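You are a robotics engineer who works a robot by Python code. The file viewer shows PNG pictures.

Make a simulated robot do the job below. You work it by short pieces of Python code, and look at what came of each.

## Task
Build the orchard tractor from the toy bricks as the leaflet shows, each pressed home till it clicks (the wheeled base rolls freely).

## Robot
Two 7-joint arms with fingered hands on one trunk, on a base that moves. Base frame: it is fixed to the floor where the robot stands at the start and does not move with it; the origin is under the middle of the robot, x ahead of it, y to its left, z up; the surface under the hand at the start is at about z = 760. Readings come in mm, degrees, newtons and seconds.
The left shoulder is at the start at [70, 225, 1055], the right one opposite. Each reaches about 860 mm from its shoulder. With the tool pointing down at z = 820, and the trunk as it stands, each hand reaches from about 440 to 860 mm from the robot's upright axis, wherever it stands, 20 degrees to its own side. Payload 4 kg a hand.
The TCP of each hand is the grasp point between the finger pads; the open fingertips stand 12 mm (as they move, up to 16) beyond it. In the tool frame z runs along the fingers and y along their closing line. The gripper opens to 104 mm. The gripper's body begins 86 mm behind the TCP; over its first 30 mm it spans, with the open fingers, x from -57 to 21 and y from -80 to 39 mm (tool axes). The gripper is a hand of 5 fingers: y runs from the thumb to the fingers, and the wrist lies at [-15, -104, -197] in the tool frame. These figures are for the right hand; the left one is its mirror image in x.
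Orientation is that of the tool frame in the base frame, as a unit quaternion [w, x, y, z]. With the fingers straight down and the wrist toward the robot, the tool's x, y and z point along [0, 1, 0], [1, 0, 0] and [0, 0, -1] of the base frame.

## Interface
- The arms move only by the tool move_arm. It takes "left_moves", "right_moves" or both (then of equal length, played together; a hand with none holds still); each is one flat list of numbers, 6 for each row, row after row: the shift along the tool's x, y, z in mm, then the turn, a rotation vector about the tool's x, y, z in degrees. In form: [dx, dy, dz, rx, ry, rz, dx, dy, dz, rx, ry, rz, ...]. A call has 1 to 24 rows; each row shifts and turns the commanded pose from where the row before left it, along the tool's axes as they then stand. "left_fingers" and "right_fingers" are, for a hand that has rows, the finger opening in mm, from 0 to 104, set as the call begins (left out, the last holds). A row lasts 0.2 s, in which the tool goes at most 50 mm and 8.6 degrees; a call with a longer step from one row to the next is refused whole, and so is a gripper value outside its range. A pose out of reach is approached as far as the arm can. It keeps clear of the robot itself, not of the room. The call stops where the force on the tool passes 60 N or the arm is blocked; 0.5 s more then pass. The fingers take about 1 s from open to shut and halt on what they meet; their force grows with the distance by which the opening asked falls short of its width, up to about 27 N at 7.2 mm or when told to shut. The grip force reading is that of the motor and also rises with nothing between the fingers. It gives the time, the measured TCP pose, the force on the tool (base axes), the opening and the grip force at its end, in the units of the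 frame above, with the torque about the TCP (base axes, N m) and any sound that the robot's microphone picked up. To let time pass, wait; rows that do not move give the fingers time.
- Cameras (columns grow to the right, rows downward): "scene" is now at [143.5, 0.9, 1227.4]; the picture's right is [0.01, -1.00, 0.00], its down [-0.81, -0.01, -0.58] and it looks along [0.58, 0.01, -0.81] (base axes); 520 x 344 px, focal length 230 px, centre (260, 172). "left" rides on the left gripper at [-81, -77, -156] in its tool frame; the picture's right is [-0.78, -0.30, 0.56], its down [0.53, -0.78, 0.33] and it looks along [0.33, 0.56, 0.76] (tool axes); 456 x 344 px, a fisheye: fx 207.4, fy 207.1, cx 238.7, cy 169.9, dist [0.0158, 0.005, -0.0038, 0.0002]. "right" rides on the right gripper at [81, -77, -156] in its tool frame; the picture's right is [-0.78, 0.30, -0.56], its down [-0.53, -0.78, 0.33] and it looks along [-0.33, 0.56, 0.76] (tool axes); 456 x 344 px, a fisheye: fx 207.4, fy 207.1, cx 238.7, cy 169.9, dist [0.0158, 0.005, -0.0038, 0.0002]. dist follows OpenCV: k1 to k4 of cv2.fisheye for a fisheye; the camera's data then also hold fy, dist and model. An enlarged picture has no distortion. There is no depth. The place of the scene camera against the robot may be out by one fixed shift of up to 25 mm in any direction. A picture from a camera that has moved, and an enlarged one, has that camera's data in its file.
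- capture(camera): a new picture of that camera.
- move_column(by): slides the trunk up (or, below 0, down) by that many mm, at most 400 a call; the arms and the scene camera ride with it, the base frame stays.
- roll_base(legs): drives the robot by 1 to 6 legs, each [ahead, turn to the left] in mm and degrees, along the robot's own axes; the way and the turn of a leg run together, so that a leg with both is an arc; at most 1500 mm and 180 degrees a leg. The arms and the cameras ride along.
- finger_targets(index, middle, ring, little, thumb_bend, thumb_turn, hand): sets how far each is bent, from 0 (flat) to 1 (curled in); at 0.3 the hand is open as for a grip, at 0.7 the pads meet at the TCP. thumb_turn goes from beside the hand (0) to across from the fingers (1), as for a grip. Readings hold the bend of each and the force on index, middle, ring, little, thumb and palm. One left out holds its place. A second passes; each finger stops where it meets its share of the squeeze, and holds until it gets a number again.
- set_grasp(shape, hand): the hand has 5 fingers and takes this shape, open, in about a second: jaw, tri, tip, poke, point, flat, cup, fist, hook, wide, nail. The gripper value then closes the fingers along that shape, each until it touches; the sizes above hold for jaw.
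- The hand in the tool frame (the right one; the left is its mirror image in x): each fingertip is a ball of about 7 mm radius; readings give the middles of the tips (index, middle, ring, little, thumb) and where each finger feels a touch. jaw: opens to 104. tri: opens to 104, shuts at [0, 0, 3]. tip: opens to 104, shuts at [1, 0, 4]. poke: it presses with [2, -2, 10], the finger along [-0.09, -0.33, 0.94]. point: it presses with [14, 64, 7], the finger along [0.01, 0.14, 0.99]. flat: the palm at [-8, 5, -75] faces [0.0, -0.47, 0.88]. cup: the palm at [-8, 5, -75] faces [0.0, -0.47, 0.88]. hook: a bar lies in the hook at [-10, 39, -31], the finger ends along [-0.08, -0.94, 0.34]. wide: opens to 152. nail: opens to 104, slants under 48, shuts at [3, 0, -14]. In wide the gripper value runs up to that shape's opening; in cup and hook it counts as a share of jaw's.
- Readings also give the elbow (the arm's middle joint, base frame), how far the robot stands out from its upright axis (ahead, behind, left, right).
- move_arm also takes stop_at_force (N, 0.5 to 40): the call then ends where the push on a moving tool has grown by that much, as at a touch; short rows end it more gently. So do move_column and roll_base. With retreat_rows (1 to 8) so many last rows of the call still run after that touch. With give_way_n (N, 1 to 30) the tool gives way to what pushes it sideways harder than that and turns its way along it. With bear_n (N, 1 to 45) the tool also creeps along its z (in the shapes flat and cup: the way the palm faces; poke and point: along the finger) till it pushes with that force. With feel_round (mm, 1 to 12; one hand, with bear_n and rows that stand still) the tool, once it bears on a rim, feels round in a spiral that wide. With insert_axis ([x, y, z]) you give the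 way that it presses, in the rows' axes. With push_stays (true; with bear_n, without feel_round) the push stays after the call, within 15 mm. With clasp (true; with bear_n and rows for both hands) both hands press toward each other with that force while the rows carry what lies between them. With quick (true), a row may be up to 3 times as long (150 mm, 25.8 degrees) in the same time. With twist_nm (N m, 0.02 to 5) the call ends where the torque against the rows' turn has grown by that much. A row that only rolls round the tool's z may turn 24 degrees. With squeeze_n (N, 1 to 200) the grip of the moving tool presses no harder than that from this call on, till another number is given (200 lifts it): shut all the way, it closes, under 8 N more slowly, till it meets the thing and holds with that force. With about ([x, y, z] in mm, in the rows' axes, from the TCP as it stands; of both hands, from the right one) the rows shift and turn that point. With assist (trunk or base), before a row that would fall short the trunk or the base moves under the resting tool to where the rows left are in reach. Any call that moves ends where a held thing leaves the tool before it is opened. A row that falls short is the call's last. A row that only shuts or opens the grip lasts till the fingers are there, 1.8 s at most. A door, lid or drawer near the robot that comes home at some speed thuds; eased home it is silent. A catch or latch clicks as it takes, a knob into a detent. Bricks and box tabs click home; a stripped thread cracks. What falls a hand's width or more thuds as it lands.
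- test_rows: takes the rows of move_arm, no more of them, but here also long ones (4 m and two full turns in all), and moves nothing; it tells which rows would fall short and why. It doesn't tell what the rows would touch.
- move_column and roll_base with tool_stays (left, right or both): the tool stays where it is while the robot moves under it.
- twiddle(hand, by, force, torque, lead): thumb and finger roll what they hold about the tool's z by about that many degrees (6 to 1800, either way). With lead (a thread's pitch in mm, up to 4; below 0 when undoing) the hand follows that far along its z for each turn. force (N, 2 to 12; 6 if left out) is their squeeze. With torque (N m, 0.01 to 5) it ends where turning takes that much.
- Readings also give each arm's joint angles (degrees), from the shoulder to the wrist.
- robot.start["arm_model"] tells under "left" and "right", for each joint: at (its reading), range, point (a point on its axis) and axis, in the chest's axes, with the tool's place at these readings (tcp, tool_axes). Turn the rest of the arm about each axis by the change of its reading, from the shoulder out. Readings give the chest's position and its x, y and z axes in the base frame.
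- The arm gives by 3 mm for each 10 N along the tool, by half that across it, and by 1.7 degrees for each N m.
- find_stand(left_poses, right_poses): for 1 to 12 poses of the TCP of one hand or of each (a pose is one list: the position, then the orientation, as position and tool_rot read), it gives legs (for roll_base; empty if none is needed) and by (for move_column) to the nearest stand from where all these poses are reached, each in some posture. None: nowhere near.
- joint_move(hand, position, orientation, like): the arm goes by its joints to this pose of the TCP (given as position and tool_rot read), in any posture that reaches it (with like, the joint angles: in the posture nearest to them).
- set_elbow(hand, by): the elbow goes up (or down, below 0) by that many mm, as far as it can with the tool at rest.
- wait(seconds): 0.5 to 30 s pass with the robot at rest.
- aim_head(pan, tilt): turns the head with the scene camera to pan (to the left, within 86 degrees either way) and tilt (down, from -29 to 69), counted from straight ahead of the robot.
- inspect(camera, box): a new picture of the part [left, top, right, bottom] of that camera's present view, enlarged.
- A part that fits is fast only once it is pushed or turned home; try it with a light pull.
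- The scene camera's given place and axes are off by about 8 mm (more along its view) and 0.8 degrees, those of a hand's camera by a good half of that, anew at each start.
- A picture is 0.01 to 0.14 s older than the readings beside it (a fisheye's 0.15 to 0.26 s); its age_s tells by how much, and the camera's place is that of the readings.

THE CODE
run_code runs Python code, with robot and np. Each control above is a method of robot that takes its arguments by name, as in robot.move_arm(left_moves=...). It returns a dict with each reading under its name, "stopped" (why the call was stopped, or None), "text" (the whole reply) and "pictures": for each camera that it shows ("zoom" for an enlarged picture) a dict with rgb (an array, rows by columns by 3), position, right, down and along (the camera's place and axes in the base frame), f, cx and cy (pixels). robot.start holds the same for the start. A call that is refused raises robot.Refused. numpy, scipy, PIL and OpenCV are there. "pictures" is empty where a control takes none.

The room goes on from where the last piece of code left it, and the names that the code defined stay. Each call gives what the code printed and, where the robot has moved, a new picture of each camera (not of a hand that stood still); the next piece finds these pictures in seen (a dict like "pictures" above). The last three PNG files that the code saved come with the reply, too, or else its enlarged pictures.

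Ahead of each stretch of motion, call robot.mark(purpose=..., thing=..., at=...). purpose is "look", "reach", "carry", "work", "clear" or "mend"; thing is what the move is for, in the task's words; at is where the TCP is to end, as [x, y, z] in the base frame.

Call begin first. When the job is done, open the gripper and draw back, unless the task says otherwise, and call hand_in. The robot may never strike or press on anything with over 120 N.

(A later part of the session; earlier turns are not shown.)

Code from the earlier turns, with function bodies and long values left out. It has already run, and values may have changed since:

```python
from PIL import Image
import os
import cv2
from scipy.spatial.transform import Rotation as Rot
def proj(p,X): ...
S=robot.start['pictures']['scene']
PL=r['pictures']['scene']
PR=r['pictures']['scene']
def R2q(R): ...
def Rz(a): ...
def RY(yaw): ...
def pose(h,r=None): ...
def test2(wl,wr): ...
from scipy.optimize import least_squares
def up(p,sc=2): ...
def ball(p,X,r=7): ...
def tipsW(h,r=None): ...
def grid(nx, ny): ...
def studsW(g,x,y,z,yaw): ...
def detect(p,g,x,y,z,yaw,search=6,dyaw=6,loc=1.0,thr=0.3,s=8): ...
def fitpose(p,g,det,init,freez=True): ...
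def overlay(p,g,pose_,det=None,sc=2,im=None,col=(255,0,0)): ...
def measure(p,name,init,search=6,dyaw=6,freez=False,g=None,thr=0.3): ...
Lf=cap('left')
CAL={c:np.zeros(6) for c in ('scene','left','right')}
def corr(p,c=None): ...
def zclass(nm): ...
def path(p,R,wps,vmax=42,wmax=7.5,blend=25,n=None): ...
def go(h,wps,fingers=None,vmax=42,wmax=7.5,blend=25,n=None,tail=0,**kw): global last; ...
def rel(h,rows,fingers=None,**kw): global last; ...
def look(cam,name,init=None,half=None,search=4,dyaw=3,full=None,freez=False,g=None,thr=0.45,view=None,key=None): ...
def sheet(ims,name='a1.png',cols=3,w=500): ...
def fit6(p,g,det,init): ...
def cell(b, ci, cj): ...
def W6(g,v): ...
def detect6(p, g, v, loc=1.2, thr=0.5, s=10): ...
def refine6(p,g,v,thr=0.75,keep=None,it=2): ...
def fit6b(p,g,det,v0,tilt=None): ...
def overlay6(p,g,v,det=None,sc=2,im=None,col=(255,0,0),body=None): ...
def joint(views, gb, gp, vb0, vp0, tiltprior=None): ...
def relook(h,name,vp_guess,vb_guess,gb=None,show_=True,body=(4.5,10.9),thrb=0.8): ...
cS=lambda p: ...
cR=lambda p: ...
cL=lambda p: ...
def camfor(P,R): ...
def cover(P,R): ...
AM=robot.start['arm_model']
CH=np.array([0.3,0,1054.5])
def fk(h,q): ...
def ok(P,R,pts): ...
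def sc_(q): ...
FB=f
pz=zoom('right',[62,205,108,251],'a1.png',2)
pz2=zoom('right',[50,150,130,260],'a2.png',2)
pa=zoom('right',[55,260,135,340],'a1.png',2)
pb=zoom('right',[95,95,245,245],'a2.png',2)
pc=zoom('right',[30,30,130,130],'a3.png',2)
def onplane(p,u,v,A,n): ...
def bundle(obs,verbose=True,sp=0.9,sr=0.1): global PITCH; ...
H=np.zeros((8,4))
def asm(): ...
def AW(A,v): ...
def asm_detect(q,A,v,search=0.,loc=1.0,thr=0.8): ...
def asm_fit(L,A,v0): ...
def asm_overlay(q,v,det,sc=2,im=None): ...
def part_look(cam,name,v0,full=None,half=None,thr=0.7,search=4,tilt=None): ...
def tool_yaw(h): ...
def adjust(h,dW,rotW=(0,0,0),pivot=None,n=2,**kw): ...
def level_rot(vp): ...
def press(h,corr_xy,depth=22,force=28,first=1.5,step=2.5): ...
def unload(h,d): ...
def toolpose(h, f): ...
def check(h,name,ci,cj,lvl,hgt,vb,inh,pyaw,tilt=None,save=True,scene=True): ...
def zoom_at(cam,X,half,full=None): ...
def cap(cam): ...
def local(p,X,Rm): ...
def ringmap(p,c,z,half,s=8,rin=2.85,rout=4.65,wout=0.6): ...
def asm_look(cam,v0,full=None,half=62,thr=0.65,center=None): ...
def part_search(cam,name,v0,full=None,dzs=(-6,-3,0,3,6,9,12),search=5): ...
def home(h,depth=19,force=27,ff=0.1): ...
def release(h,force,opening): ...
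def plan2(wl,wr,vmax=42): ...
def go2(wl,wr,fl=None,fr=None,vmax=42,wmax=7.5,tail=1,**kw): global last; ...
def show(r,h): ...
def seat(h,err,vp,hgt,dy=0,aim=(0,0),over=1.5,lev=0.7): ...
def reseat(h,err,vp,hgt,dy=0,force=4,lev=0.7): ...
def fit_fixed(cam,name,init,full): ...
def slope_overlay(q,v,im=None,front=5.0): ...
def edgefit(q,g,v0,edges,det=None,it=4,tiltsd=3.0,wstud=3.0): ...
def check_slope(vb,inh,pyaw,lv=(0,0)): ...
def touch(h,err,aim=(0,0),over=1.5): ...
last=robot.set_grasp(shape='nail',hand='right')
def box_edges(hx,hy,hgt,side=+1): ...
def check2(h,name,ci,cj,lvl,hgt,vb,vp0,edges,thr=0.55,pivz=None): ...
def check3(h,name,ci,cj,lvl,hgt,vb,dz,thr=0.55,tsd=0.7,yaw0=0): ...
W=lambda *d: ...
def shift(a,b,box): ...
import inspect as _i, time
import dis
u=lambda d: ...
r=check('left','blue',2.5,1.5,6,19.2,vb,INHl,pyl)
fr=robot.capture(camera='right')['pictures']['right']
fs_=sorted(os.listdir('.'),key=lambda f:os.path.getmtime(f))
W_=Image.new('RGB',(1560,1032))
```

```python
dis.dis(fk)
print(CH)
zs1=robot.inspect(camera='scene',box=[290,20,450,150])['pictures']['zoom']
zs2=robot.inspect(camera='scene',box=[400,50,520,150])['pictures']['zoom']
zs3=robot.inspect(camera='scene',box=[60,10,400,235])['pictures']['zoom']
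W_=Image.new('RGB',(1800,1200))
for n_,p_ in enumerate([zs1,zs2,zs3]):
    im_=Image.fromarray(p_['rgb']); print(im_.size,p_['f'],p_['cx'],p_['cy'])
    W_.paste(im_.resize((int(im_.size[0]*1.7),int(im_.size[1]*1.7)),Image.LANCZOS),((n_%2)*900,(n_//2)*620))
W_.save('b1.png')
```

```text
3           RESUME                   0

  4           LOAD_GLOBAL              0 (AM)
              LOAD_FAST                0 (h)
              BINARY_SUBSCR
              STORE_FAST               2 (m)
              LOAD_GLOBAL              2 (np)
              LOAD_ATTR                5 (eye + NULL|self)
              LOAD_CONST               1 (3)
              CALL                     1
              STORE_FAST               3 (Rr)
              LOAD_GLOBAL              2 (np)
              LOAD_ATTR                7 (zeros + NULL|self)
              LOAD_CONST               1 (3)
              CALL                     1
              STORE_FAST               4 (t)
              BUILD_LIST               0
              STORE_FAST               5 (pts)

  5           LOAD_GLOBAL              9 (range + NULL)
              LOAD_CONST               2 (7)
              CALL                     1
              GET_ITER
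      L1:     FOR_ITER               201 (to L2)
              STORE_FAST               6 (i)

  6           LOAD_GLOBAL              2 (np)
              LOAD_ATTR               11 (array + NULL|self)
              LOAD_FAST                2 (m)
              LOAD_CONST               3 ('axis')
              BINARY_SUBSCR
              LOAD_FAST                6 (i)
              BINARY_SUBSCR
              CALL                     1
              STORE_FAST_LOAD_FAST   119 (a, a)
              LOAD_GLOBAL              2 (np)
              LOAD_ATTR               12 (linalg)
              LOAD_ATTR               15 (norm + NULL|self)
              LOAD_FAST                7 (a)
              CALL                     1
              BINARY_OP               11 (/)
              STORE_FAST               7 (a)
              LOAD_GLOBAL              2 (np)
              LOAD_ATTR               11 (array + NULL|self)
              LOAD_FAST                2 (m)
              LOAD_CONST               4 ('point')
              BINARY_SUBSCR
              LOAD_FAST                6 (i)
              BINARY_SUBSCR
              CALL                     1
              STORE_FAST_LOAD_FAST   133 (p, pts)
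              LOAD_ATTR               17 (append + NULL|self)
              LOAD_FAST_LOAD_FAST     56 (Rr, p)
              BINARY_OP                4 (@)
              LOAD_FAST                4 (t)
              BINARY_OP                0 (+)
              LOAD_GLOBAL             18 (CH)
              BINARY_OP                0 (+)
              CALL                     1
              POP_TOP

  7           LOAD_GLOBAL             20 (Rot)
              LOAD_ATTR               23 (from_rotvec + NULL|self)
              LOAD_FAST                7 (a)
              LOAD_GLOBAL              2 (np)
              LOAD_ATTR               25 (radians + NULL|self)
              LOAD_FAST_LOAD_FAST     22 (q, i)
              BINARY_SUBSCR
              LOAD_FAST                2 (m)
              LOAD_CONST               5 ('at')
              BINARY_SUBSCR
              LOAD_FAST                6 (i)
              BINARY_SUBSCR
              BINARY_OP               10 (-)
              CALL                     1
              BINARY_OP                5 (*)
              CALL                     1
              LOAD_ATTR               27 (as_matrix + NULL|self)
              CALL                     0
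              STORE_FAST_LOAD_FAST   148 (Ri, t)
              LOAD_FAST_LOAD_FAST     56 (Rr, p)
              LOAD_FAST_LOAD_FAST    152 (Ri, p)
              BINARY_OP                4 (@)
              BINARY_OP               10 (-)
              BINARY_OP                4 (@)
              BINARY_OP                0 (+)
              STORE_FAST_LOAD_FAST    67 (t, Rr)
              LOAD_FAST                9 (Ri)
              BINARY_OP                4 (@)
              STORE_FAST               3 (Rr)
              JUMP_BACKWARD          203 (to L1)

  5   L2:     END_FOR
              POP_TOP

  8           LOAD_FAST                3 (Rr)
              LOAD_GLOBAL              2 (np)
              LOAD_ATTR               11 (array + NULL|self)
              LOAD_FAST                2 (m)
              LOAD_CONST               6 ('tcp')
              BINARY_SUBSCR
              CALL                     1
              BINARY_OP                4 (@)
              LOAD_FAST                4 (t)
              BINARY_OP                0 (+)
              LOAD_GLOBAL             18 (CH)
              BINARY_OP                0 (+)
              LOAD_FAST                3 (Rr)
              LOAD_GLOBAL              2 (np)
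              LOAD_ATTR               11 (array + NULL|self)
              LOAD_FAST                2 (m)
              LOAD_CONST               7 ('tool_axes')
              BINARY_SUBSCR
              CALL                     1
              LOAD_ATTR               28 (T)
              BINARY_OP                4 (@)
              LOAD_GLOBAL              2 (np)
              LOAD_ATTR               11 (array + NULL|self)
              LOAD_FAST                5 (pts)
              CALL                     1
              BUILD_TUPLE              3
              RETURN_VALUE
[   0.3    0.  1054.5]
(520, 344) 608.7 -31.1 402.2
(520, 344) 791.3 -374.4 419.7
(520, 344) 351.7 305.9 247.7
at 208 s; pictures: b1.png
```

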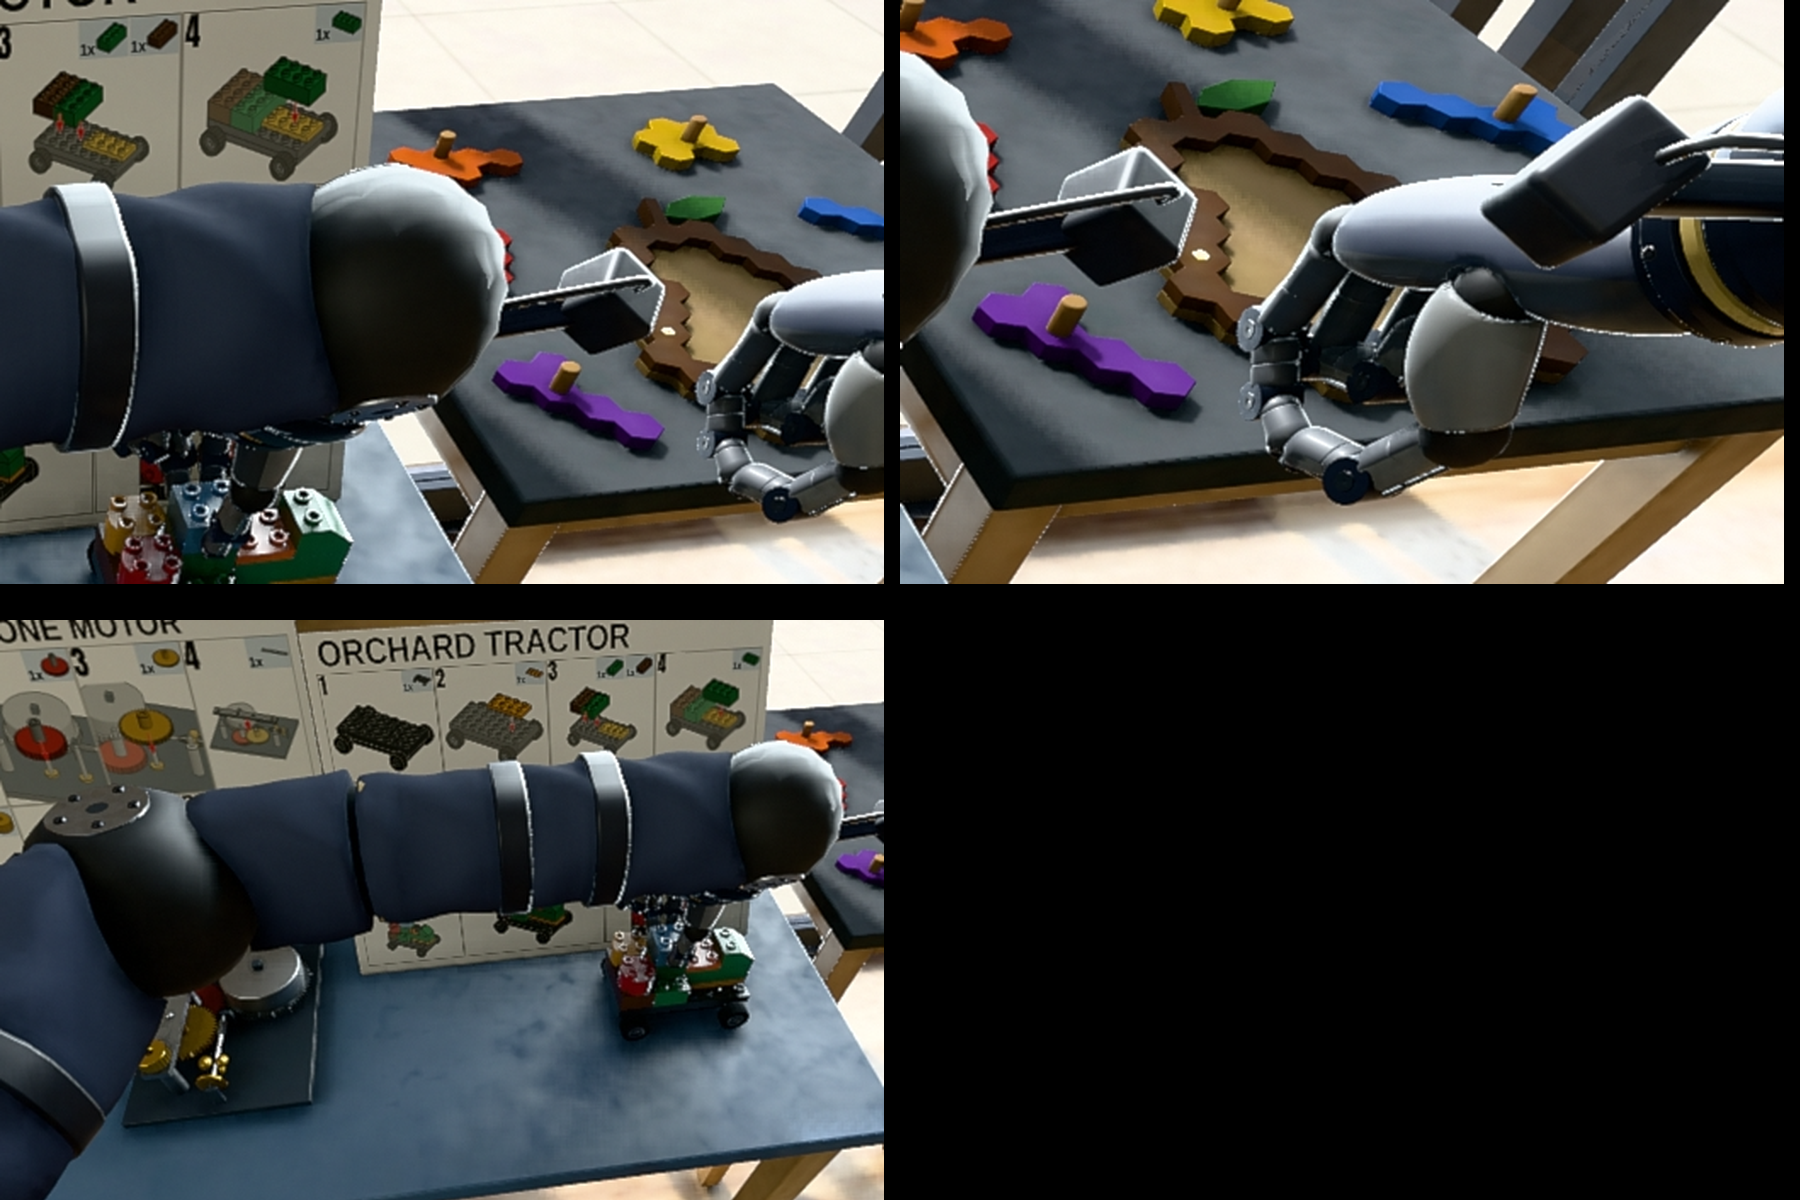

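```python
WR=np.array([-15,-104.4,-197.2]); FAX=np.array([0,.6016,.7988])
def seg(a,b,r0,r1=None,n=None):
    a=np.array(a,float);b=np.array(b,float); r1=r0 if r1 is None else r1
    n=n or max(2,int(np.linalg.norm(b-a)/6)+1)
    return [list(a+(b-a)*t)+[r0+(r1-r0)*t] for t in np.linspace(0,1,n)]
camdir=np.array([-0.33,0.56,0.76]); CAMP=np.array([81,-77,-156.])
def handmodel(gap=34):
    S_=[list(WR)+[39]]
    S_+=seg(WR+FAX*30,WR+FAX*80,38,36)
    S_+=[list(CAMP-camdir*13)+[24]]
    S_+=seg(CAMP-camdir*15,WR+FAX*55,9)
    for x_ in np.linspace(-42,8,6):
        S_+=seg([-15+(x_+15)*0.5,-42,-115],[x_,2,-82],22,17)+seg([x_,2,-82],[x_,24,-62],17,16)
        S_+=seg([x_,24,-62],[x_,22,-32],13,12)
    S_+=seg([8,26,-62],[7,gap/2+24,-28],12,11)+seg([7,gap/2+24,-28],[5,gap/2+7,3],10,8)
    S_+=seg([5,-38,-88],[3,-42,-45],20,15)+seg([3,-42,-45],[1,-gap/2-20,-14],13,11)+seg([1,-gap/2-20,-14],[0,-gap/2-7,2],10,8)
    return np.array(S_)
HM=handmodel()
print(len(HM),(HM[:,:3]-HM[:,3:]).min(0),(HM[:,:3]+HM[:,3:]).max(0))
def drawspheres(pic,SW,scale=1.7,col=(0,255,0)):
    im_=np.array(Image.fromarray(pic['rgb']).resize((int(pic['rgb'].shape[1]*scale),int(pic['rgb'].shape[0]*scale)),Image.LANCZOS))
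    m_=np.zeros(im_.shape[:2],np.uint8)
    c_=np.array(pic['position'])
    for s_ in SW:
        d_=s_[:3]-c_; L_=np.linalg.norm(d_); 
        if L_<s_[3]*1.05: continue
        d_=d_/L_
        if d_@np.array(pic['along'])<0.15: continue
        a_=np.cross(d_,[0.1,0.2,1]);a_/=np.linalg.norm(a_);b_=np.cross(d_,a_)
        rr=s_[3]/np.sqrt(1-(s_[3]/L_)**2)
        X_=np.array([s_[:3]+rr*(np.cos(t)*a_+np.sin(t)*b_) for t in np.linspace(0,6.283,24)])
        uv_=np.array([proj(pic,x) for x in X_]).reshape(-1,2)*scale
        cv2.fillPoly(m_,[uv_.astype(np.int32)],255)
    cs,_=cv2.findContours(m_,cv2.RETR_LIST,cv2.CHAIN_APPROX_NONE)
    cv2.drawContours(im_,cs,-1,col,1)
    return im_
def modelW(h,P,R,elbow=None,HM_=None):
    M=(HM if HM_ is None else HM_).copy()
    if h=='left': M[:,0]*=-1
    M[:,:3]=M[:,:3]@R.T+P
    if elbow is not None:
        M=np.vstack([M,np.array(seg(M[0,:3],elbow,39,44)),[list(elbow)+[55]]])
    return M
Pl_,Rl_=pose('left');Pr_,Rr_=pose('right')
SW=np.vstack([modelW('left',Pl_,Rl_,np.array(last['left_elbow'])),modelW('right',Pr_,Rr_,np.array(last['right_elbow']),handmodel(0))])
W_=Image.new('RGB',(1800,1200))
for n_,p_ in enumerate([zs1,zs2,zs3]):
    W_.paste(Image.fromarray(drawspheres(corr('scene',p_) if False else p_,SW)),((n_%2)*900,(n_//2)*600))
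W_.save('b1.png')
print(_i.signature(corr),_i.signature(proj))
```

```text
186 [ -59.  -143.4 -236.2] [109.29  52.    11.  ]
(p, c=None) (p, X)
at 208 s; pictures: b1.png
```

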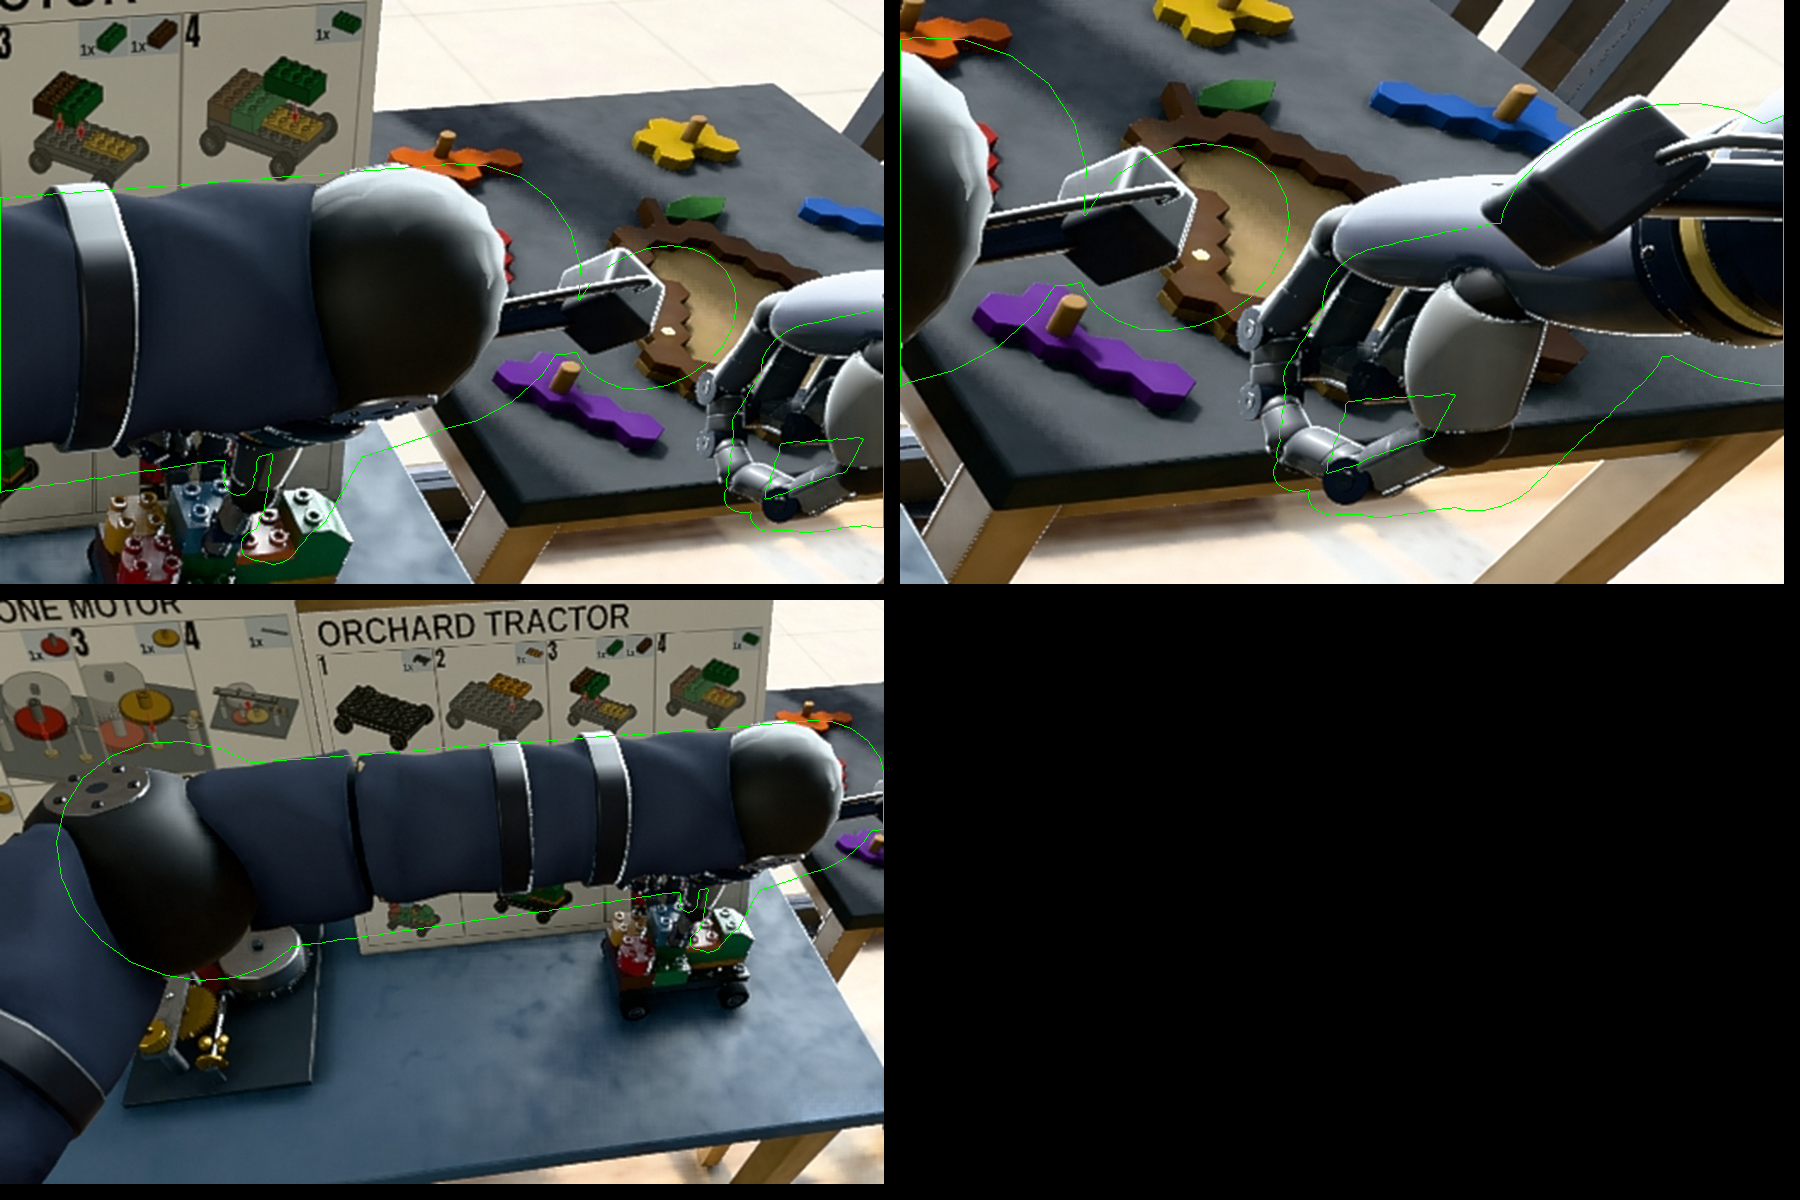

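```python
print(CAL, cS)
dis.dis(cap)
W_=Image.new('RGB',(1800,1200))
for n_,p_ in enumerate([zs1,zs2,zs3]):
    W_.paste(Image.fromarray(drawspheres(corr(p_,CAL['scene']),SW)),((n_%2)*900,(n_//2)*600))
W_.save('b1.png')
```

```text
{'scene': array([18.69, -2.96,  4.93,  0.18,  0.23,  0.73]), 'left': array([-2.66,  0.5 ,  4.03, -0.4 , -0.46, -0.15]), 'right': array([ 0.6 ,  3.6 , -3.29, -0.18,  0.1 ,  0.12])} <function <lambda> at 0x7f7ec730d620>
 12           RESUME                   0

 13           LOAD_GLOBAL              1 (_cap + NULL)
              LOAD_FAST                0 (cam)
              CALL                     1
              STORE_FAST               1 (a)

 14           LOAD_GLOBAL              3 (range + NULL)
              LOAD_CONST               1 (4)
              CALL                     1
              GET_ITER
      L1:     FOR_ITER                63 (to L3)
              STORE_FAST               2 (i)

 15           LOAD_GLOBAL              1 (_cap + NULL)
              LOAD_FAST                0 (cam)
              CALL                     1
              STORE_FAST               3 (b)

 16           LOAD_GLOBAL              4 (np)
              LOAD_ATTR                6 (linalg)
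              LOAD_ATTR                9 (norm + NULL|self)
              LOAD_FAST                1 (a)
              LOAD_CONST               2 ('position')
              BINARY_SUBSCR
              LOAD_FAST                3 (b)
              LOAD_CONST               2 ('position')
              BINARY_SUBSCR
              BINARY_OP               10 (-)
              CALL                     1
              LOAD_CONST               3 (0.05)
              COMPARE_OP              18 (bool(<))
              POP_JUMP_IF_FALSE        3 (to L2)
              POP_TOP

 18           LOAD_FAST                3 (b)
              RETURN_VALUE

 17   L2:     LOAD_FAST                3 (b)
              STORE_FAST               1 (a)
              JUMP_BACKWARD           65 (to L1)

 14   L3:     END_FOR
              POP_TOP

 18           LOAD_FAST_CHECK          3 (b)
              RETURN_VALUE
at 208 s; pictures: b1.png
```

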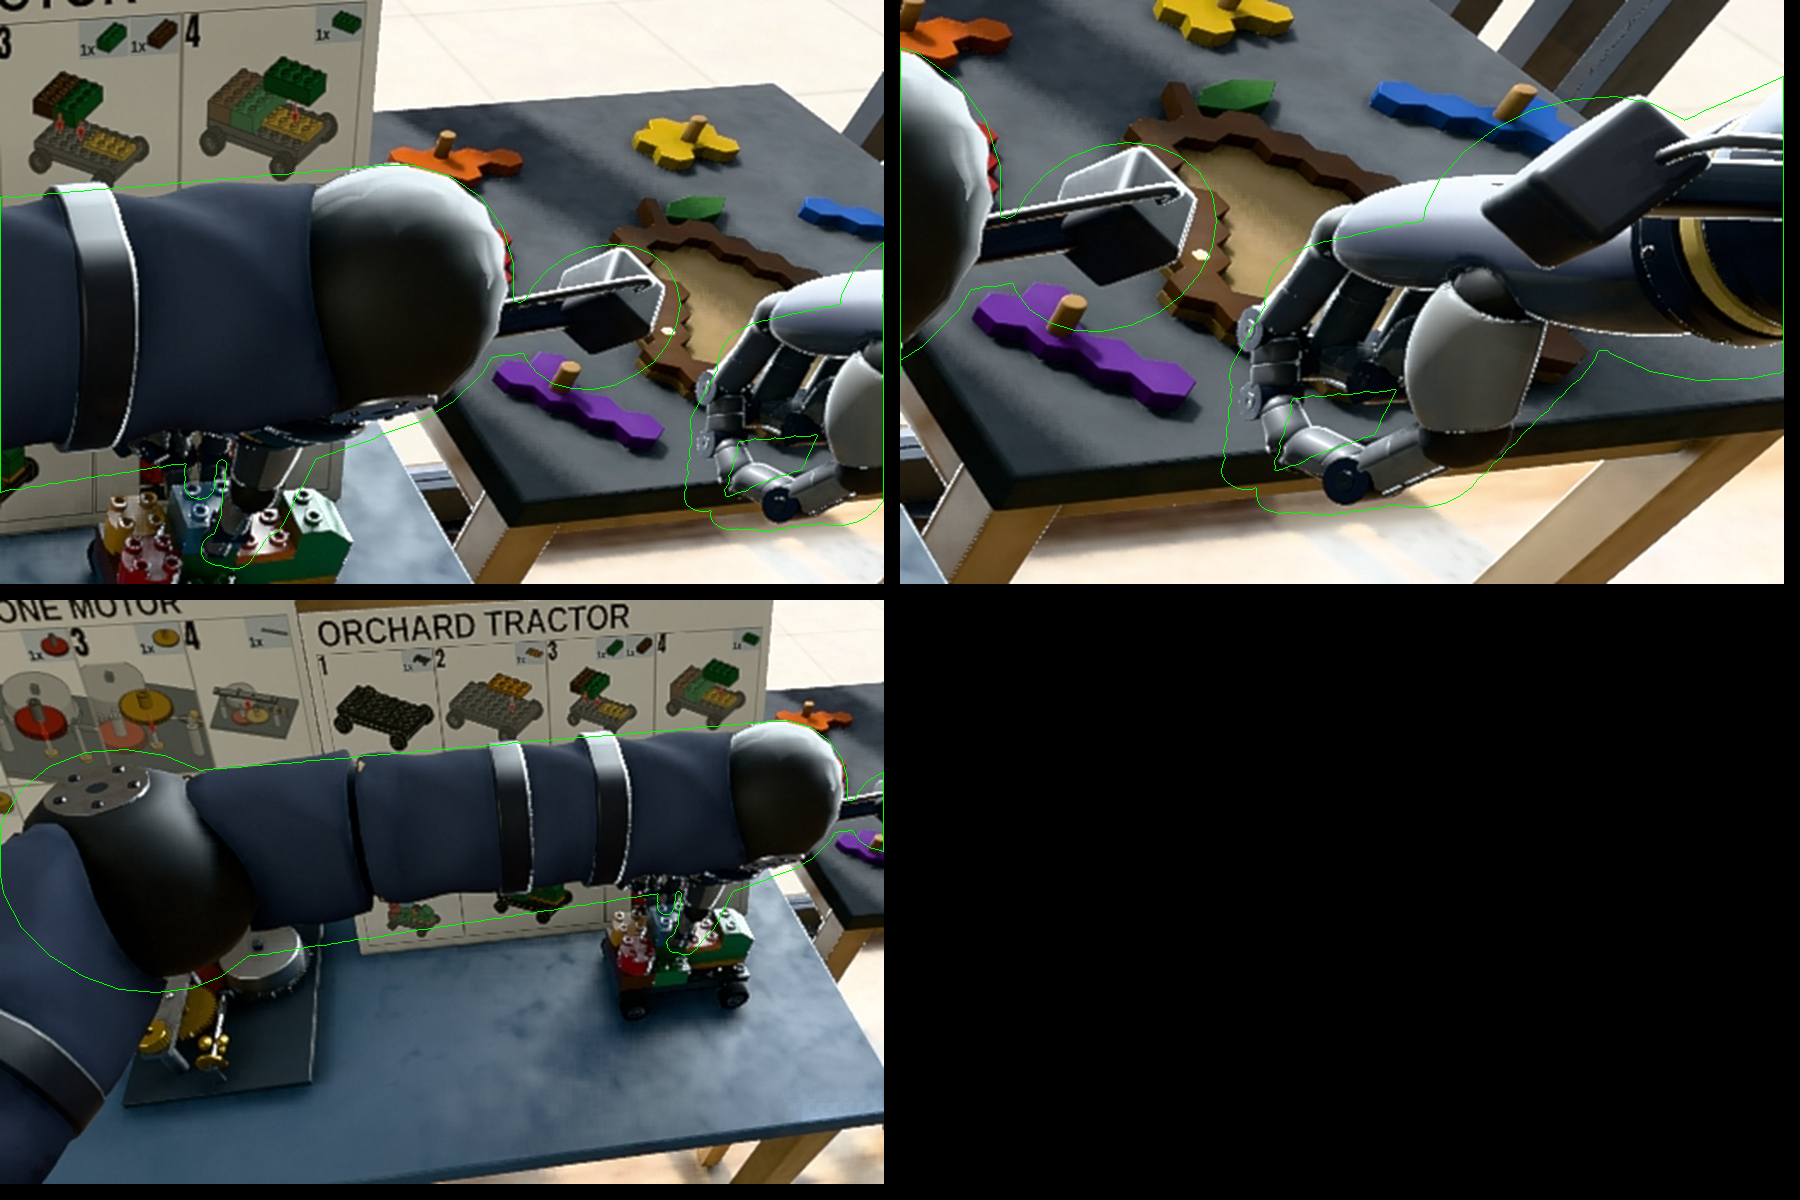

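```python
from scipy.spatial import cKDTree
from scipy.optimize import minimize
def handmodel(gap=34):
    S_=[list(WR)+[38]]
    S_+=seg(WR+FAX*30,WR+FAX*75,37,35)
    S_+=[list(CAMP-camdir*13)+[23]]
    S_+=seg(CAMP-camdir*15,WR+FAX*55,9)
    for x_ in np.linspace(-41,7,6):
        S_+=seg([-15+(x_+15)*0.5,-40,-120],[x_,4,-88],22,17)+seg([x_,4,-88],[x_,25,-64],17,16)
        S_+=seg([x_,25,-62],[x_,22,-32],13,12)
    S_+=seg([8,26,-62],[7,gap/2+24,-28],12,11)+seg([7,gap/2+24,-28],[5,gap/2+7,3],10,8)
    S_+=seg([5,-36,-85],[3,-42,-45],19,15)+seg([3,-42,-45],[1,-gap/2-20,-14],13,11)+seg([1,-gap/2-20,-14],[0,-gap/2-7,2],10,8)
    return np.array(S_)
HM=handmodel()
def quad(a,b,c,d,st=2.5):
    a,b,c,d=[np.array(v,float) for v in (a,b,c,d)]
    n=int(max(np.linalg.norm(b-a),np.linalg.norm(c-d))/st)+2; m=int(max(np.linalg.norm(d-a),np.linalg.norm(c-b))/st)+2
    u_,v_=np.meshgrid(np.linspace(0,1,n),np.linspace(0,1,m)); u_=u_.ravel()[:,None]; v_=v_.ravel()[:,None]
    return (1-v_)*((1-u_)*a+u_*b)+v_*((1-u_)*d+u_*c)
def mkenv(dxs=0):
    E_={}
    E_['sheet']=quad([603,-326,759],[589,99,759],[738.5,100,1025],[754,-317,1025])
    E_['wedge']=np.vstack([quad([778,-237,762],[769,14,762],[716,14,955],[726,-237,955]),quad([595,14,762],[769,14,762],[716,14,955],[703,14,955]),quad([603,-237,762],[778,-237,762],[726,-237,955],[712,-237,955])])
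    E_['gram']=np.vstack([quad([676,118,759],[662,540,759],[814,540,1025],[828,120,1025]),quad([690,201,762],[855,201,762],[803,201,955],[790,201,955])])
    E_['gear']=quad([805,-170,805],[865,-170,805],[865,-110,805],[805,-110,805])
    return {k:cKDTree(v) for k,v in E_.items()}
ENV=mkenv()
BBP=np.array([878,41,0.]); BBN=np.array([-1,-0.0335,0]); BBN=BBN/np.linalg.norm(BBN)
def clear(M,detail=False):
    o={'back':((M[:,:3]-BBP)@BBN-M[:,3]+np.maximum(0,M[:,2]-M[:,3]-1215))}
    for k,t in ENV.items(): o[k]=t.query(M[:,:3],distance_upper_bound=200)[0]-M[:,3]
    if detail: return {k:(round(float(v.min()),1),int(v.argmin())) for k,v in o.items()}
    return min(v.min() for v in o.values())
BK=np.array([824,41,771.])
def Rtool(yaw,lx,ly):
    return Rot.from_rotvec(np.radians([lx,ly,0])).as_matrix()@RY(yaw)
for yaw in [90,100,110,120,130,140,150,165,180]:
    for ct in [0,8,15,22]:
        best_=None
        for roll in range(-40,41,2):
            # tilt about tool x (closing line tilt ct), roll about closing line
            R_=RY(yaw)@Rot.from_euler('YX',[roll,ct],degrees=True).as_matrix()
            M=modelW('right',BK-R_@np.array([0,0,3]),R_)
            c_=clear(M)
            if best_ is None or c_>best_[0]: best_=(c_,roll,M[0,:3],clear(M,True))
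        print(yaw,ct,round(best_[0],1),best_[1],np.round(best_[2]),best_[3])
```

```text
90 0 -7.3 0 [839. -63. 971.] {'back': (-4.1, 37), 'sheet': (14.4, 9), 'wedge': (-7.3, 9), 'gram': (82.6, 153), 'gear': (94.9, 179)}
90 8 -4.6 0 [839. -35. 984.] {'back': (-4.6, 37), 'sheet': (10.2, 9), 'wedge': (-3.7, 9), 'gram': (77.7, 147), 'gear': (102.7, 179)}
90 15 -4.9 0 [839.  -8. 991.] {'back': (-4.9, 37), 'sheet': (8.0, 9), 'wedge': (-1.3, 9), 'gram': (72.1, 147), 'gear': (108.9, 184)}
90 22 -3.0 -2 [831.  19. 996.] {'back': (-2.8, 43), 'sheet': (3.0, 9), 'wedge': (-3.0, 9), 'gram': (61.0, 3), 'gear': (112.1, 185)}
100 0 -5.2 -4 [843. -62. 972.] {'back': (0.3, 0), 'sheet': (21.0, 9), 'wedge': (-5.2, 9), 'gram': (77.9, 153), 'gear': (94.4, 179)}
100 8 -2.1 -2 [845. -32. 984.] {'back': (-2.1, 0), 'sheet': (16.1, 9), 'wedge': (0.3, 9), 'gram': (74.5, 151), 'gear': (102.4, 179)}
100 15 -1.2 -2 [840.  -6. 992.] {'back': (1.9, 0), 'sheet': (10.3, 9), 'wedge': (-1.2, 9), 'gram': (68.2, 147), 'gear': (108.9, 184)}
100 22 -1.9 0 [843.  22. 996.] {'back': (-1.9, 0), 'sheet': (10.0, 9), 'wedge': (3.7, 9), 'gram': (61.6, 2), 'gear': (112.4, 185)}
110 0 -4.1 -8 [847. -62. 971.] {'back': (-4.1, 0), 'sheet': (31.0, 9), 'wedge': (0.2, 9), 'gram': (75.7, 153), 'gear': (94.0, 179)}
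110 8 -0.5 -6 [843. -32. 984.] {'back': (-0.5, 0), 'sheet': (21.4, 9), 'wedge': (0.7, 9), 'gram': (70.9, 153), 'gear': (101.8, 179)}
110 15 1.1 -4 [840.  -5. 992.] {'back': (1.1, 0), 'sheet': (15.4, 9), 'wedge': (1.7, 9), 'gram': (66.3, 147), 'gear': (109.3, 179)}
110 22 2.4 -2 [838.  23. 996.] {'back': (2.4, 0), 'sheet': (11.2, 9), 'wedge': (2.4, 9), 'gram': (58.9, 3), 'gear': (113.1, 185)}
120 0 -1.6 -16 [841. -70. 968.] {'back': (2.8, 0), 'sheet': (41.5, 9), 'wedge': (-1.6, 9), 'gram': (76.4, 153), 'gear': (92.1, 178)}
120 8 -0.0 -10 [843. -35. 983.] {'back': (-0.0, 0), 'sheet': (30.8, 9), 'wedge': (4.9, 9), 'gram': (70.0, 153), 'gear': (101.1, 179)}
120 15 1.6 -8 [835.  -9. 991.] {'back': (6.8, 0), 'sheet': (20.7, 9), 'wedge': (1.6, 9), 'gram': (65.6, 152), 'gear': (108.2, 179)}
120 22 4.4 -4 [834.  22. 996.] {'back': (6.3, 0), 'sheet': (15.4, 9), 'wedge': (4.4, 9), 'gram': (58.0, 5), 'gear': (114.4, 185)}
130 0 3.2 -24 [839. -83. 960.] {'back': (4.9, 0), 'sheet': (59.9, 9), 'wedge': (3.2, 9), 'gram': (76.8, 43), 'gear': (71.1, 9)}
130 8 4.2 -16 [839. -45. 980.] {'back': (4.2, 0), 'sheet': (43.2, 9), 'wedge': (8.0, 9), 'gram': (71.8, 109), 'gear': (99.1, 179)}
130 15 5.9 -12 [832. -17. 990.] {'back': (10.3, 0), 'sheet': (30.5, 9), 'wedge': (5.9, 9), 'gram': (66.9, 131), 'gear': (106.8, 179)}
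130 22 9.3 -6 [831.  19. 996.] {'back': (9.3, 0), 'sheet': (22.9, 9), 'wedge': (9.7, 9), 'gram': (58.7, 7), 'gear': (116.0, 184)}
140 0 7.6 -36 [ 836. -107.  942.] {'back': (8.8, 0), 'sheet': (81.2, 0), 'wedge': (7.6, 9), 'gram': (76.1, 43), 'gear': (35.0, 9)}
140 8 8.4 -24 [835. -63. 971.] {'back': (8.4, 0), 'sheet': (61.8, 9), 'wedge': (12.7, 9), 'gram': (68.0, 43), 'gear': (77.0, 9)}
140 15 10.4 -16 [832. -26. 987.] {'back': (10.4, 0), 'sheet': (45.2, 9), 'wedge': (15.0, 9), 'gram': (64.7, 39), 'gear': (105.3, 179)}
140 22 13.5 -10 [825.   8. 995.] {'back': (15.9, 0), 'sheet': (32.0, 9), 'wedge': (13.5, 9), 'gram': (58.5, 59), 'gear': (114.6, 179)}
150 0 -10.7 -40 [ 856. -113.  934.] {'back': (-10.7, 0), 'sheet': (102.0, 0), 'wedge': (7.5, 153), 'gram': (80.5, 43), 'gear': (17.6, 9)}
150 8 5.7 -34 [836. -89. 956.] {'back': (8.2, 0), 'sheet': (74.9, 0), 'wedge': (5.7, 153), 'gram': (69.6, 43), 'gear': (45.2, 9)}
150 15 12.5 -24 [828. -49. 978.] {'back': (14.5, 0), 'sheet': (58.4, 0), 'wedge': (12.5, 151), 'gram': (61.2, 43), 'gear': (80.3, 9)}
150 22 18.5 -14 [823.  -4. 993.] {'back': (18.5, 0), 'sheet': (46.3, 9), 'wedge': (21.5, 150), 'gram': (54.5, 37), 'gear': (112.6, 179)}
165 0 -49.8 -40 [895. -99. 934.] {'back': (-49.8, 0), 'sheet': (119.2, 43), 'wedge': (9.4, 165), 'gram': (86.4, 43), 'gear': (17.5, 9)}
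165 8 -19.8 -40 [ 865. -100.  944.] {'back': (-19.8, 0), 'sheet': (105.2, 0), 'wedge': (6.7, 163), 'gram': (79.2, 43), 'gear': (25.3, 9)}
165 15 2.2 -36 [841. -85. 958.] {'back': (3.2, 0), 'sheet': (78.1, 0), 'wedge': (2.2, 153), 'gram': (69.8, 43), 'gear': (42.5, 9)}
165 22 8.9 -16 [833. -11. 991.] {'back': (8.9, 0), 'sheet': (58.2, 0), 'wedge': (10.2, 153), 'gram': (54.2, 42), 'gear': (101.6, 9)}
180 0 -84.4 -40 [928. -76. 934.] {'back': (-84.4, 0), 'sheet': (120.9, 43), 'wedge': (10.1, 166), 'gram': (91.4, 49), 'gear': (36.3, 9)}
180 8 -55.3 -40 [900. -84. 944.] {'back': (-55.3, 0), 'sheet': (114.6, 43), 'wedge': (5.9, 166), 'gram': (87.3, 43), 'gear': (28.9, 9)}
180 15 -28.7 -40 [873. -89. 949.] {'back': (-28.7, 0), 'sheet': (109.9, 37), 'wedge': (4.1, 165), 'gram': (82.3, 43), 'gear': (29.9, 9)}
180 22 -1.4 -40 [846. -92. 953.] {'back': (-1.4, 0), 'sheet': (84.7, 0), 'wedge': (1.5, 164), 'gram': (77.3, 43), 'gear': (32.3, 9)}
at 208 s; pictures: none, as the robot has not moved
```

```python
def Rgrip(yaw,ct,roll): return RY(yaw)@Rot.from_euler('YX',[roll,ct],degrees=True).as_matrix()
RB=Rgrip(143,14,-18); PB=BK-RB@np.array([0,0,3])
print(RB,PB,clear(modelW('right',PB,RB),True))
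LIM=np.array(AM['right']['range'])
def fkW(h,q,b):  # b=(x,y,heading,dz)
    P_,R_,pts_=fk(h,q); Z=Rz(b[2]); t_=np.array([b[0],b[1],b[3]])
    return Z@P_+t_,Z@R_,pts_@Z.T+t_
print(Rz(90))
print(fkW('right',last['right_joint angles'],[0,0,0,2.4])[0], last['right_position'],fkW('right',last['right_joint angles'],[0,0,0,2.4])[2][3],last['right_elbow'])
def armclear(pts_):
    M=np.array(seg(pts_[5],pts_[3],39,44,40)+[list(pts_[3])+[58]]+seg(pts_[3],pts_[1],50,55,20))
    return min(ENV['sheet'].query(M[:,:3])[0]-M[:,3]), min(((M[:,:3]-BBP)@BBN-M[:,3]))
def solve(b,P_,R_,q0,wcl=1.0,target=22):
    def f(q):
        p,R,pts_=fkW('right',q,b)
        e=list((p-P_)*3)+list(np.degrees(Rot.from_matrix(R@R_.T).as_rotvec())*10)
        c1,c2=armclear(pts_)
        e.append(wcl*max(0,target-c1))
        e+=list(np.maximum(0,12-(q-LIM[:,0]))*1)+list(np.maximum(0,12-(LIM[:,1]-q))*1)
        e+=list((q-LIM.mean(1))*0.002)
        return e
    s=least_squares(f,np.clip(q0,LIM[:,0]+1,LIM[:,1]-1),bounds=(LIM[:,0],LIM[:,1]),max_nfev=80)
    p,R,pts_=fkW('right',s.x,b)
    return s.x,np.linalg.norm(p-P_),armclear(pts_),pts_,s.cost
rng=np.random.default_rng(0)
for b in [(100,-100,60,100),(100,0,60,100),(100,0,60,200),(100,0,45,150),(130,0,45,150),(130,50,30,200),(70,0,70,200),(70,-60,70,150),(150,0,60,100)]:
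    sols=[]
    for n_ in range(8):
        q0=np.array(last['right_joint angles']) if n_==0 else LIM[:,0]+(LIM[:,1]-LIM[:,0])*rng.uniform(0.15,0.85,7)
        sols.append(solve(b,PB,RB,q0))
    sols.sort(key=lambda s:s[4])
    sh=set()
    for s in sols:
        key=tuple(np.round(s[0]/20))
        if key in sh or s[1]>5: continue
        sh.add(key)
        print(b,np.round(s[0]),round(s[1],1),np.round(s[2],1),np.round(s[3][3]),round(s[4],1))
```

```text
[[-0.57 -0.73  0.37]
 [-0.76  0.64  0.09]
 [-0.31 -0.23 -0.92]] [822.88  40.72 773.77] {'back': (8.5, 0), 'sheet': (53.0, 9), 'wedge': (19.2, 9), 'gram': (64.2, 42), 'gear': (97.2, 9)}
[[ 0. -1.  0.]
 [ 1.  0.  0.]
 [ 0.  0.  1.]]
[ 470.5  -431.01  881.95] [468.6, -429.9, 883.5] [  78.39 -555.37 1065.44] [78.6, -554.3, 1068.9]
(100, -100, 60, 100) [ -65.  129.   -8.   70. -153.  -42. -158.] 1.3 [7.3 6.2] [ 651. -111. 1223.] 181.8
(100, -100, 60, 100) [105.  32. 147.  70.  69.  59.   4.] 2.0 [0.2 5.6] [ 623.   -9. 1211.] 333.0
(100, -100, 60, 100) [ 103.   72. -144.   70.  -32.   44.   57.] 2.0 [-4.5  4.1] [ 655. -210. 1165.] 427.5
(100, -100, 60, 100) [ 103.   72. -144.   70.  148.  -44. -123.] 2.1 [-4.5  4.2] [ 655. -210. 1165.] 428.6
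(100, -100, 60, 100) [ 104.   31.  147.   68. -113.  -60. -172.] 4.2 [ 3.8 -2.2] [ 623.   -7. 1206.] 694.8
(100, -100, 60, 100) [  13.   53.    7.   71. -105.   84.   74.] 1.0 [-38.6   7.3] [ 590. -228.  965.] 1864.0
(100, 0, 60, 100) [ -55.  120.  -21.   75. -155.  -45. -167.] 1.1 [9.2 5.7] [ 651.  -72. 1232.] 120.6
(100, 0, 60, 100) [ -44.  103.   -7.   75.  161.  -44. -140.] 1.8 [-0.4  5.7] [ 641. -156. 1195.] 321.0
(100, 0, 60, 100) [ 104.   89. -137.   74.  -45.   52.   55.] 2.8 [-15.2   2.7] [ 628. -195. 1146.] 763.1
(100, 0, 60, 100) [ 100.   89. -133.   74.  135.  -52. -125.] 2.7 [-15.7   3. ] [ 627. -196. 1145.] 770.1
(100, 0, 60, 100) [-14.  63.  19.  77. -90.  77.  69.] 2.8 [-37.9  12.4] [ 578. -214. 1008.] 1847.8
(100, 0, 60, 100) [  -5.   58.   21.   72.   83.  -85. -113.] 3.4 [-38.   -0.8] [ 576. -191.  983.] 1957.5
(100, 0, 60, 200) [  78.   74. -138.   60.   -8.   42.   28.] 1.3 [6.6 5.7] [ 651. -122. 1219.] 135.4
(100, 0, 60, 200) [  65.   77. -118.   60.  159.  -43. -145.] 1.7 [2.9 5.6] [ 645. -140. 1206.] 225.2
(100, 0, 60, 200) [ 83.  38. 147.  61.  84.  66.  -9.] 1.8 [3.4 5.7] [ 638.   58. 1208.] 264.6
(100, 0, 60, 200) [ 51.  20.  99.  61. 145.  98.   5.] 1.0 [-38.7   6.7] [ 560.   87. 1062.] 1853.7
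(100, 0, 60, 200) [   3.   42.   27.   62.   63.  -85. -126.] 1.9 [-38.5  10.1] [ 541. -138. 1015.] 1868.0
(100, 0, 45, 150) [  91.   55. -143.   59.  -15.   45.   40.] 2.0 [-2.5  5.5] [ 636. -154. 1190.] 360.5
(100, 0, 45, 150) [  88.   57. -138.   60.  159.  -46. -137.] 2.2 [-4.4  5.6] [ 634. -163. 1184.] 406.0
(100, 0, 45, 150) [ 92.  21. 147.  59.  76.  64.   1.] 2.4 [-4.   5.3] [ 614.   17. 1198.] 442.4
(100, 0, 45, 150) [  29.   46.  -13.   59. -105.   81.   62.] 1.1 [-37.5   5.4] [ 565. -183. 1009.] 1780.6
(100, 0, 45, 150) [ 33.  53. -30.  60. -93.  74.  64.] 1.5 [-39.2   7. ] [ 579. -201. 1039.] 1886.8
(100, 0, 45, 150) [  27.   42.   -5.   61.   67.  -85. -118.] 2.0 [-39.3  10. ] [ 555. -174.  993.] 1937.6
(130, 0, 45, 150) [  93.   59. -142.   69.  -23.   40.   46.] 1.4 [4.7 5.4] [ 662. -178. 1198.] 189.6
(130, 0, 45, 150) [  92.   60. -140.   70.  154.  -40. -133.] 1.5 [3.8 5.5] [ 661. -182. 1195.] 195.8
(130, 0, 45, 150) [ 94.  16. 144.  71. -97. -64. 172.] 1.8 [0.6 9.8] [ 633.   40. 1212.] 397.7
(130, 50, 30, 200) [  81.   35. -142.   48.   -9.   47.   34.] 2.1 [-3.   5.4] [ 628. -131. 1195.] 361.7
(130, 50, 30, 200) [  78.   38. -133.   48.  160.  -48. -142.] 2.4 [-5.3  5.7] [ 625. -143. 1187.] 445.3
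(130, 50, 30, 200) [ 82.   8. 147.  48.  78.  64.   4.] 2.6 [-6.1  5.5] [ 608.    4. 1194.] 504.5
(70, 0, 70, 200) [  67.   81. -137.   51.    7.   49.   18.] 1.7 [1.5 5.8] [ 628.  -69. 1214.] 230.2
(70, 0, 70, 200) [  10.   82.  -63.   51.  162.  -50. -151.] 2.4 [-4.7  5.3] [ 617. -104. 1195.] 443.0
(70, 0, 70, 200) [  -2.   43.   48.   51. -122.   89.   44.] 1.0 [-36.9   7.1] [ 531.  -87. 1025.] 1739.4
(70, -60, 70, 150) [  87.   85. -138.   59.  -18.   47.   38.] 2.1 [-4.7  4.7] [ 628. -143. 1187.] 391.7
(70, -60, 70, 150) [  85.   85. -136.   60.  160.  -47. -141.] 2.3 [-5.   5.7] [ 627. -146. 1187.] 430.3
(70, -60, 70, 150) [ 91.  46. 141.  63. -97. -68. 172.] 3.7 [-9.9 15.4] [ 613.   49. 1194.] 907.5
(70, -60, 70, 150) [  -2.   47.   38.   61.   65.  -88. -122.] 1.5 [-37.6  10.7] [ 543. -149.  988.] 1808.3
(70, -60, 70, 150) [ -12.   55.   28.   63.   82.  -78. -119.] 4.0 [-38.9  14.7] [ 558. -184. 1024.] 1990.8
(70, -60, 70, 150) [-14.  64.  15.  58. -81.  71.  58.] 3.0 [-39.5   2.1] [ 580. -188. 1062.] 1990.9
(150, 0, 60, 100) [-52. 128. -31.  89.  45.  41.  -3.] 0.0 [21.8  7.5] [ 693.  -42. 1261.] 0.1
(150, 0, 60, 100) [112.  36. 139.  89.  73.  58. -17.] 0.4 [17.5  6.9] [ 681.   57. 1239.] 20.9
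(150, 0, 60, 100) [ 111.   36.  139.   89. -105.  -59.  163.] 0.4 [16.8  7. ] [ 679.   62. 1236.] 25.1
(150, 0, 60, 100) [ -21.  103.  -29.   89.  156.  -35. -135.] 0.9 [11.1  6.1] [ 680. -179. 1211.] 75.4
(150, 0, 60, 100) [ 69.  12. 103.  89. 124. 107. -10.] 2.9 [-38.3   6.2] [ 603.  163. 1038.] 1864.6
at 208 s; pictures: none, as the robot has not moved
```

```python
def pathclear(R_,dx=0,hs=np.arange(0,320,10)):
    o=[]
    for h_ in hs:
        M=modelW('right',BK-R_@np.array([0,0,3])+[dx,0,h_],R_)
        d_=clear(M,True); o.append([d_['back'][0],d_['sheet'][0],d_['wedge'][0],d_['gram'][0]])
    return np.array(o)
for yaw in [140,145,150,155]:
  for ct in [10,14,18,22]:
    best_=None
    for roll in range(-36,-6,2):
        R_=Rgrip(yaw,ct,roll)
        o=pathclear(R_,hs=np.arange(0,300,15)).min(0)
        s_=min(o[0]-2,o[1:].min())
        if best_ is None or s_>best_[0]: best_=(s_,roll,o,modelW('right',BK-R_@np.array([0,0,3]),R_))
    M=best_[3]; print(yaw,ct,best_[1],best_[2],np.round(M[0,:3]),'xmin',np.round((M[:,0]-M[:,3]).min()),(M[:,0]-M[:,3]).argmin())
```

```text
140 10 -20 [ 5.1  5.6 17.  26.1] [838. -48. 978.] xmin 751.0 9
140 14 -16 [ 7.4  2.  17.2 19. ] [835. -28. 986.] xmin 747.0 9
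140 18 -10 [ 4.1  3.4 22.6 10.8] [837.  -1. 993.] xmin 748.0 9
140 22 -8 [10.7 -2.4 18.5  6.3] [830.  14. 996.] xmin 741.0 9
145 10 -26 [10.2  9.5 13.7 31.8] [833. -64. 971.] xmin 755.0 9
145 14 -20 [10.3  6.9 19.1 24.4] [832. -39. 982.] xmin 752.0 9
145 18 -14 [ 9.7  5.6 22.7 15.8] [832. -13. 991.] xmin 751.0 9
145 22 -8 [ 8.4  5.7 26.4  7.8] [832.  15. 996.] xmin 750.0 9
150 10 -32 [11.8 16.3  6.6 37. ] [832. -81. 962.] xmin 757.0 153
150 14 -26 [14.8 11.7 10.8 30.8] [828. -57. 975.] xmin 757.0 153
150 18 -18 [13.  10.2 17.9 21.6] [829. -25. 987.] xmin 756.0 9
150 22 -10 [10.3 11.4 26.1 11.6] [831.   9. 995.] xmin 756.0 9
155 10 -36 [ 7.1 15.9  3.3 41.2] [837. -91. 954.] xmin 757.0 153
155 14 -28 [ 9.5 16.2  7.4 33.6] [834. -63. 972.] xmin 757.0 153
155 18 -22 [14.1 15.6 11.5 27.9] [829. -38. 983.] xmin 756.0 153
155 22 -16 [18.  13.1 16.3 19.7] [824. -11. 991.] xmin 755.0 153
at 208 s; pictures: none, as the robot has not moved
```

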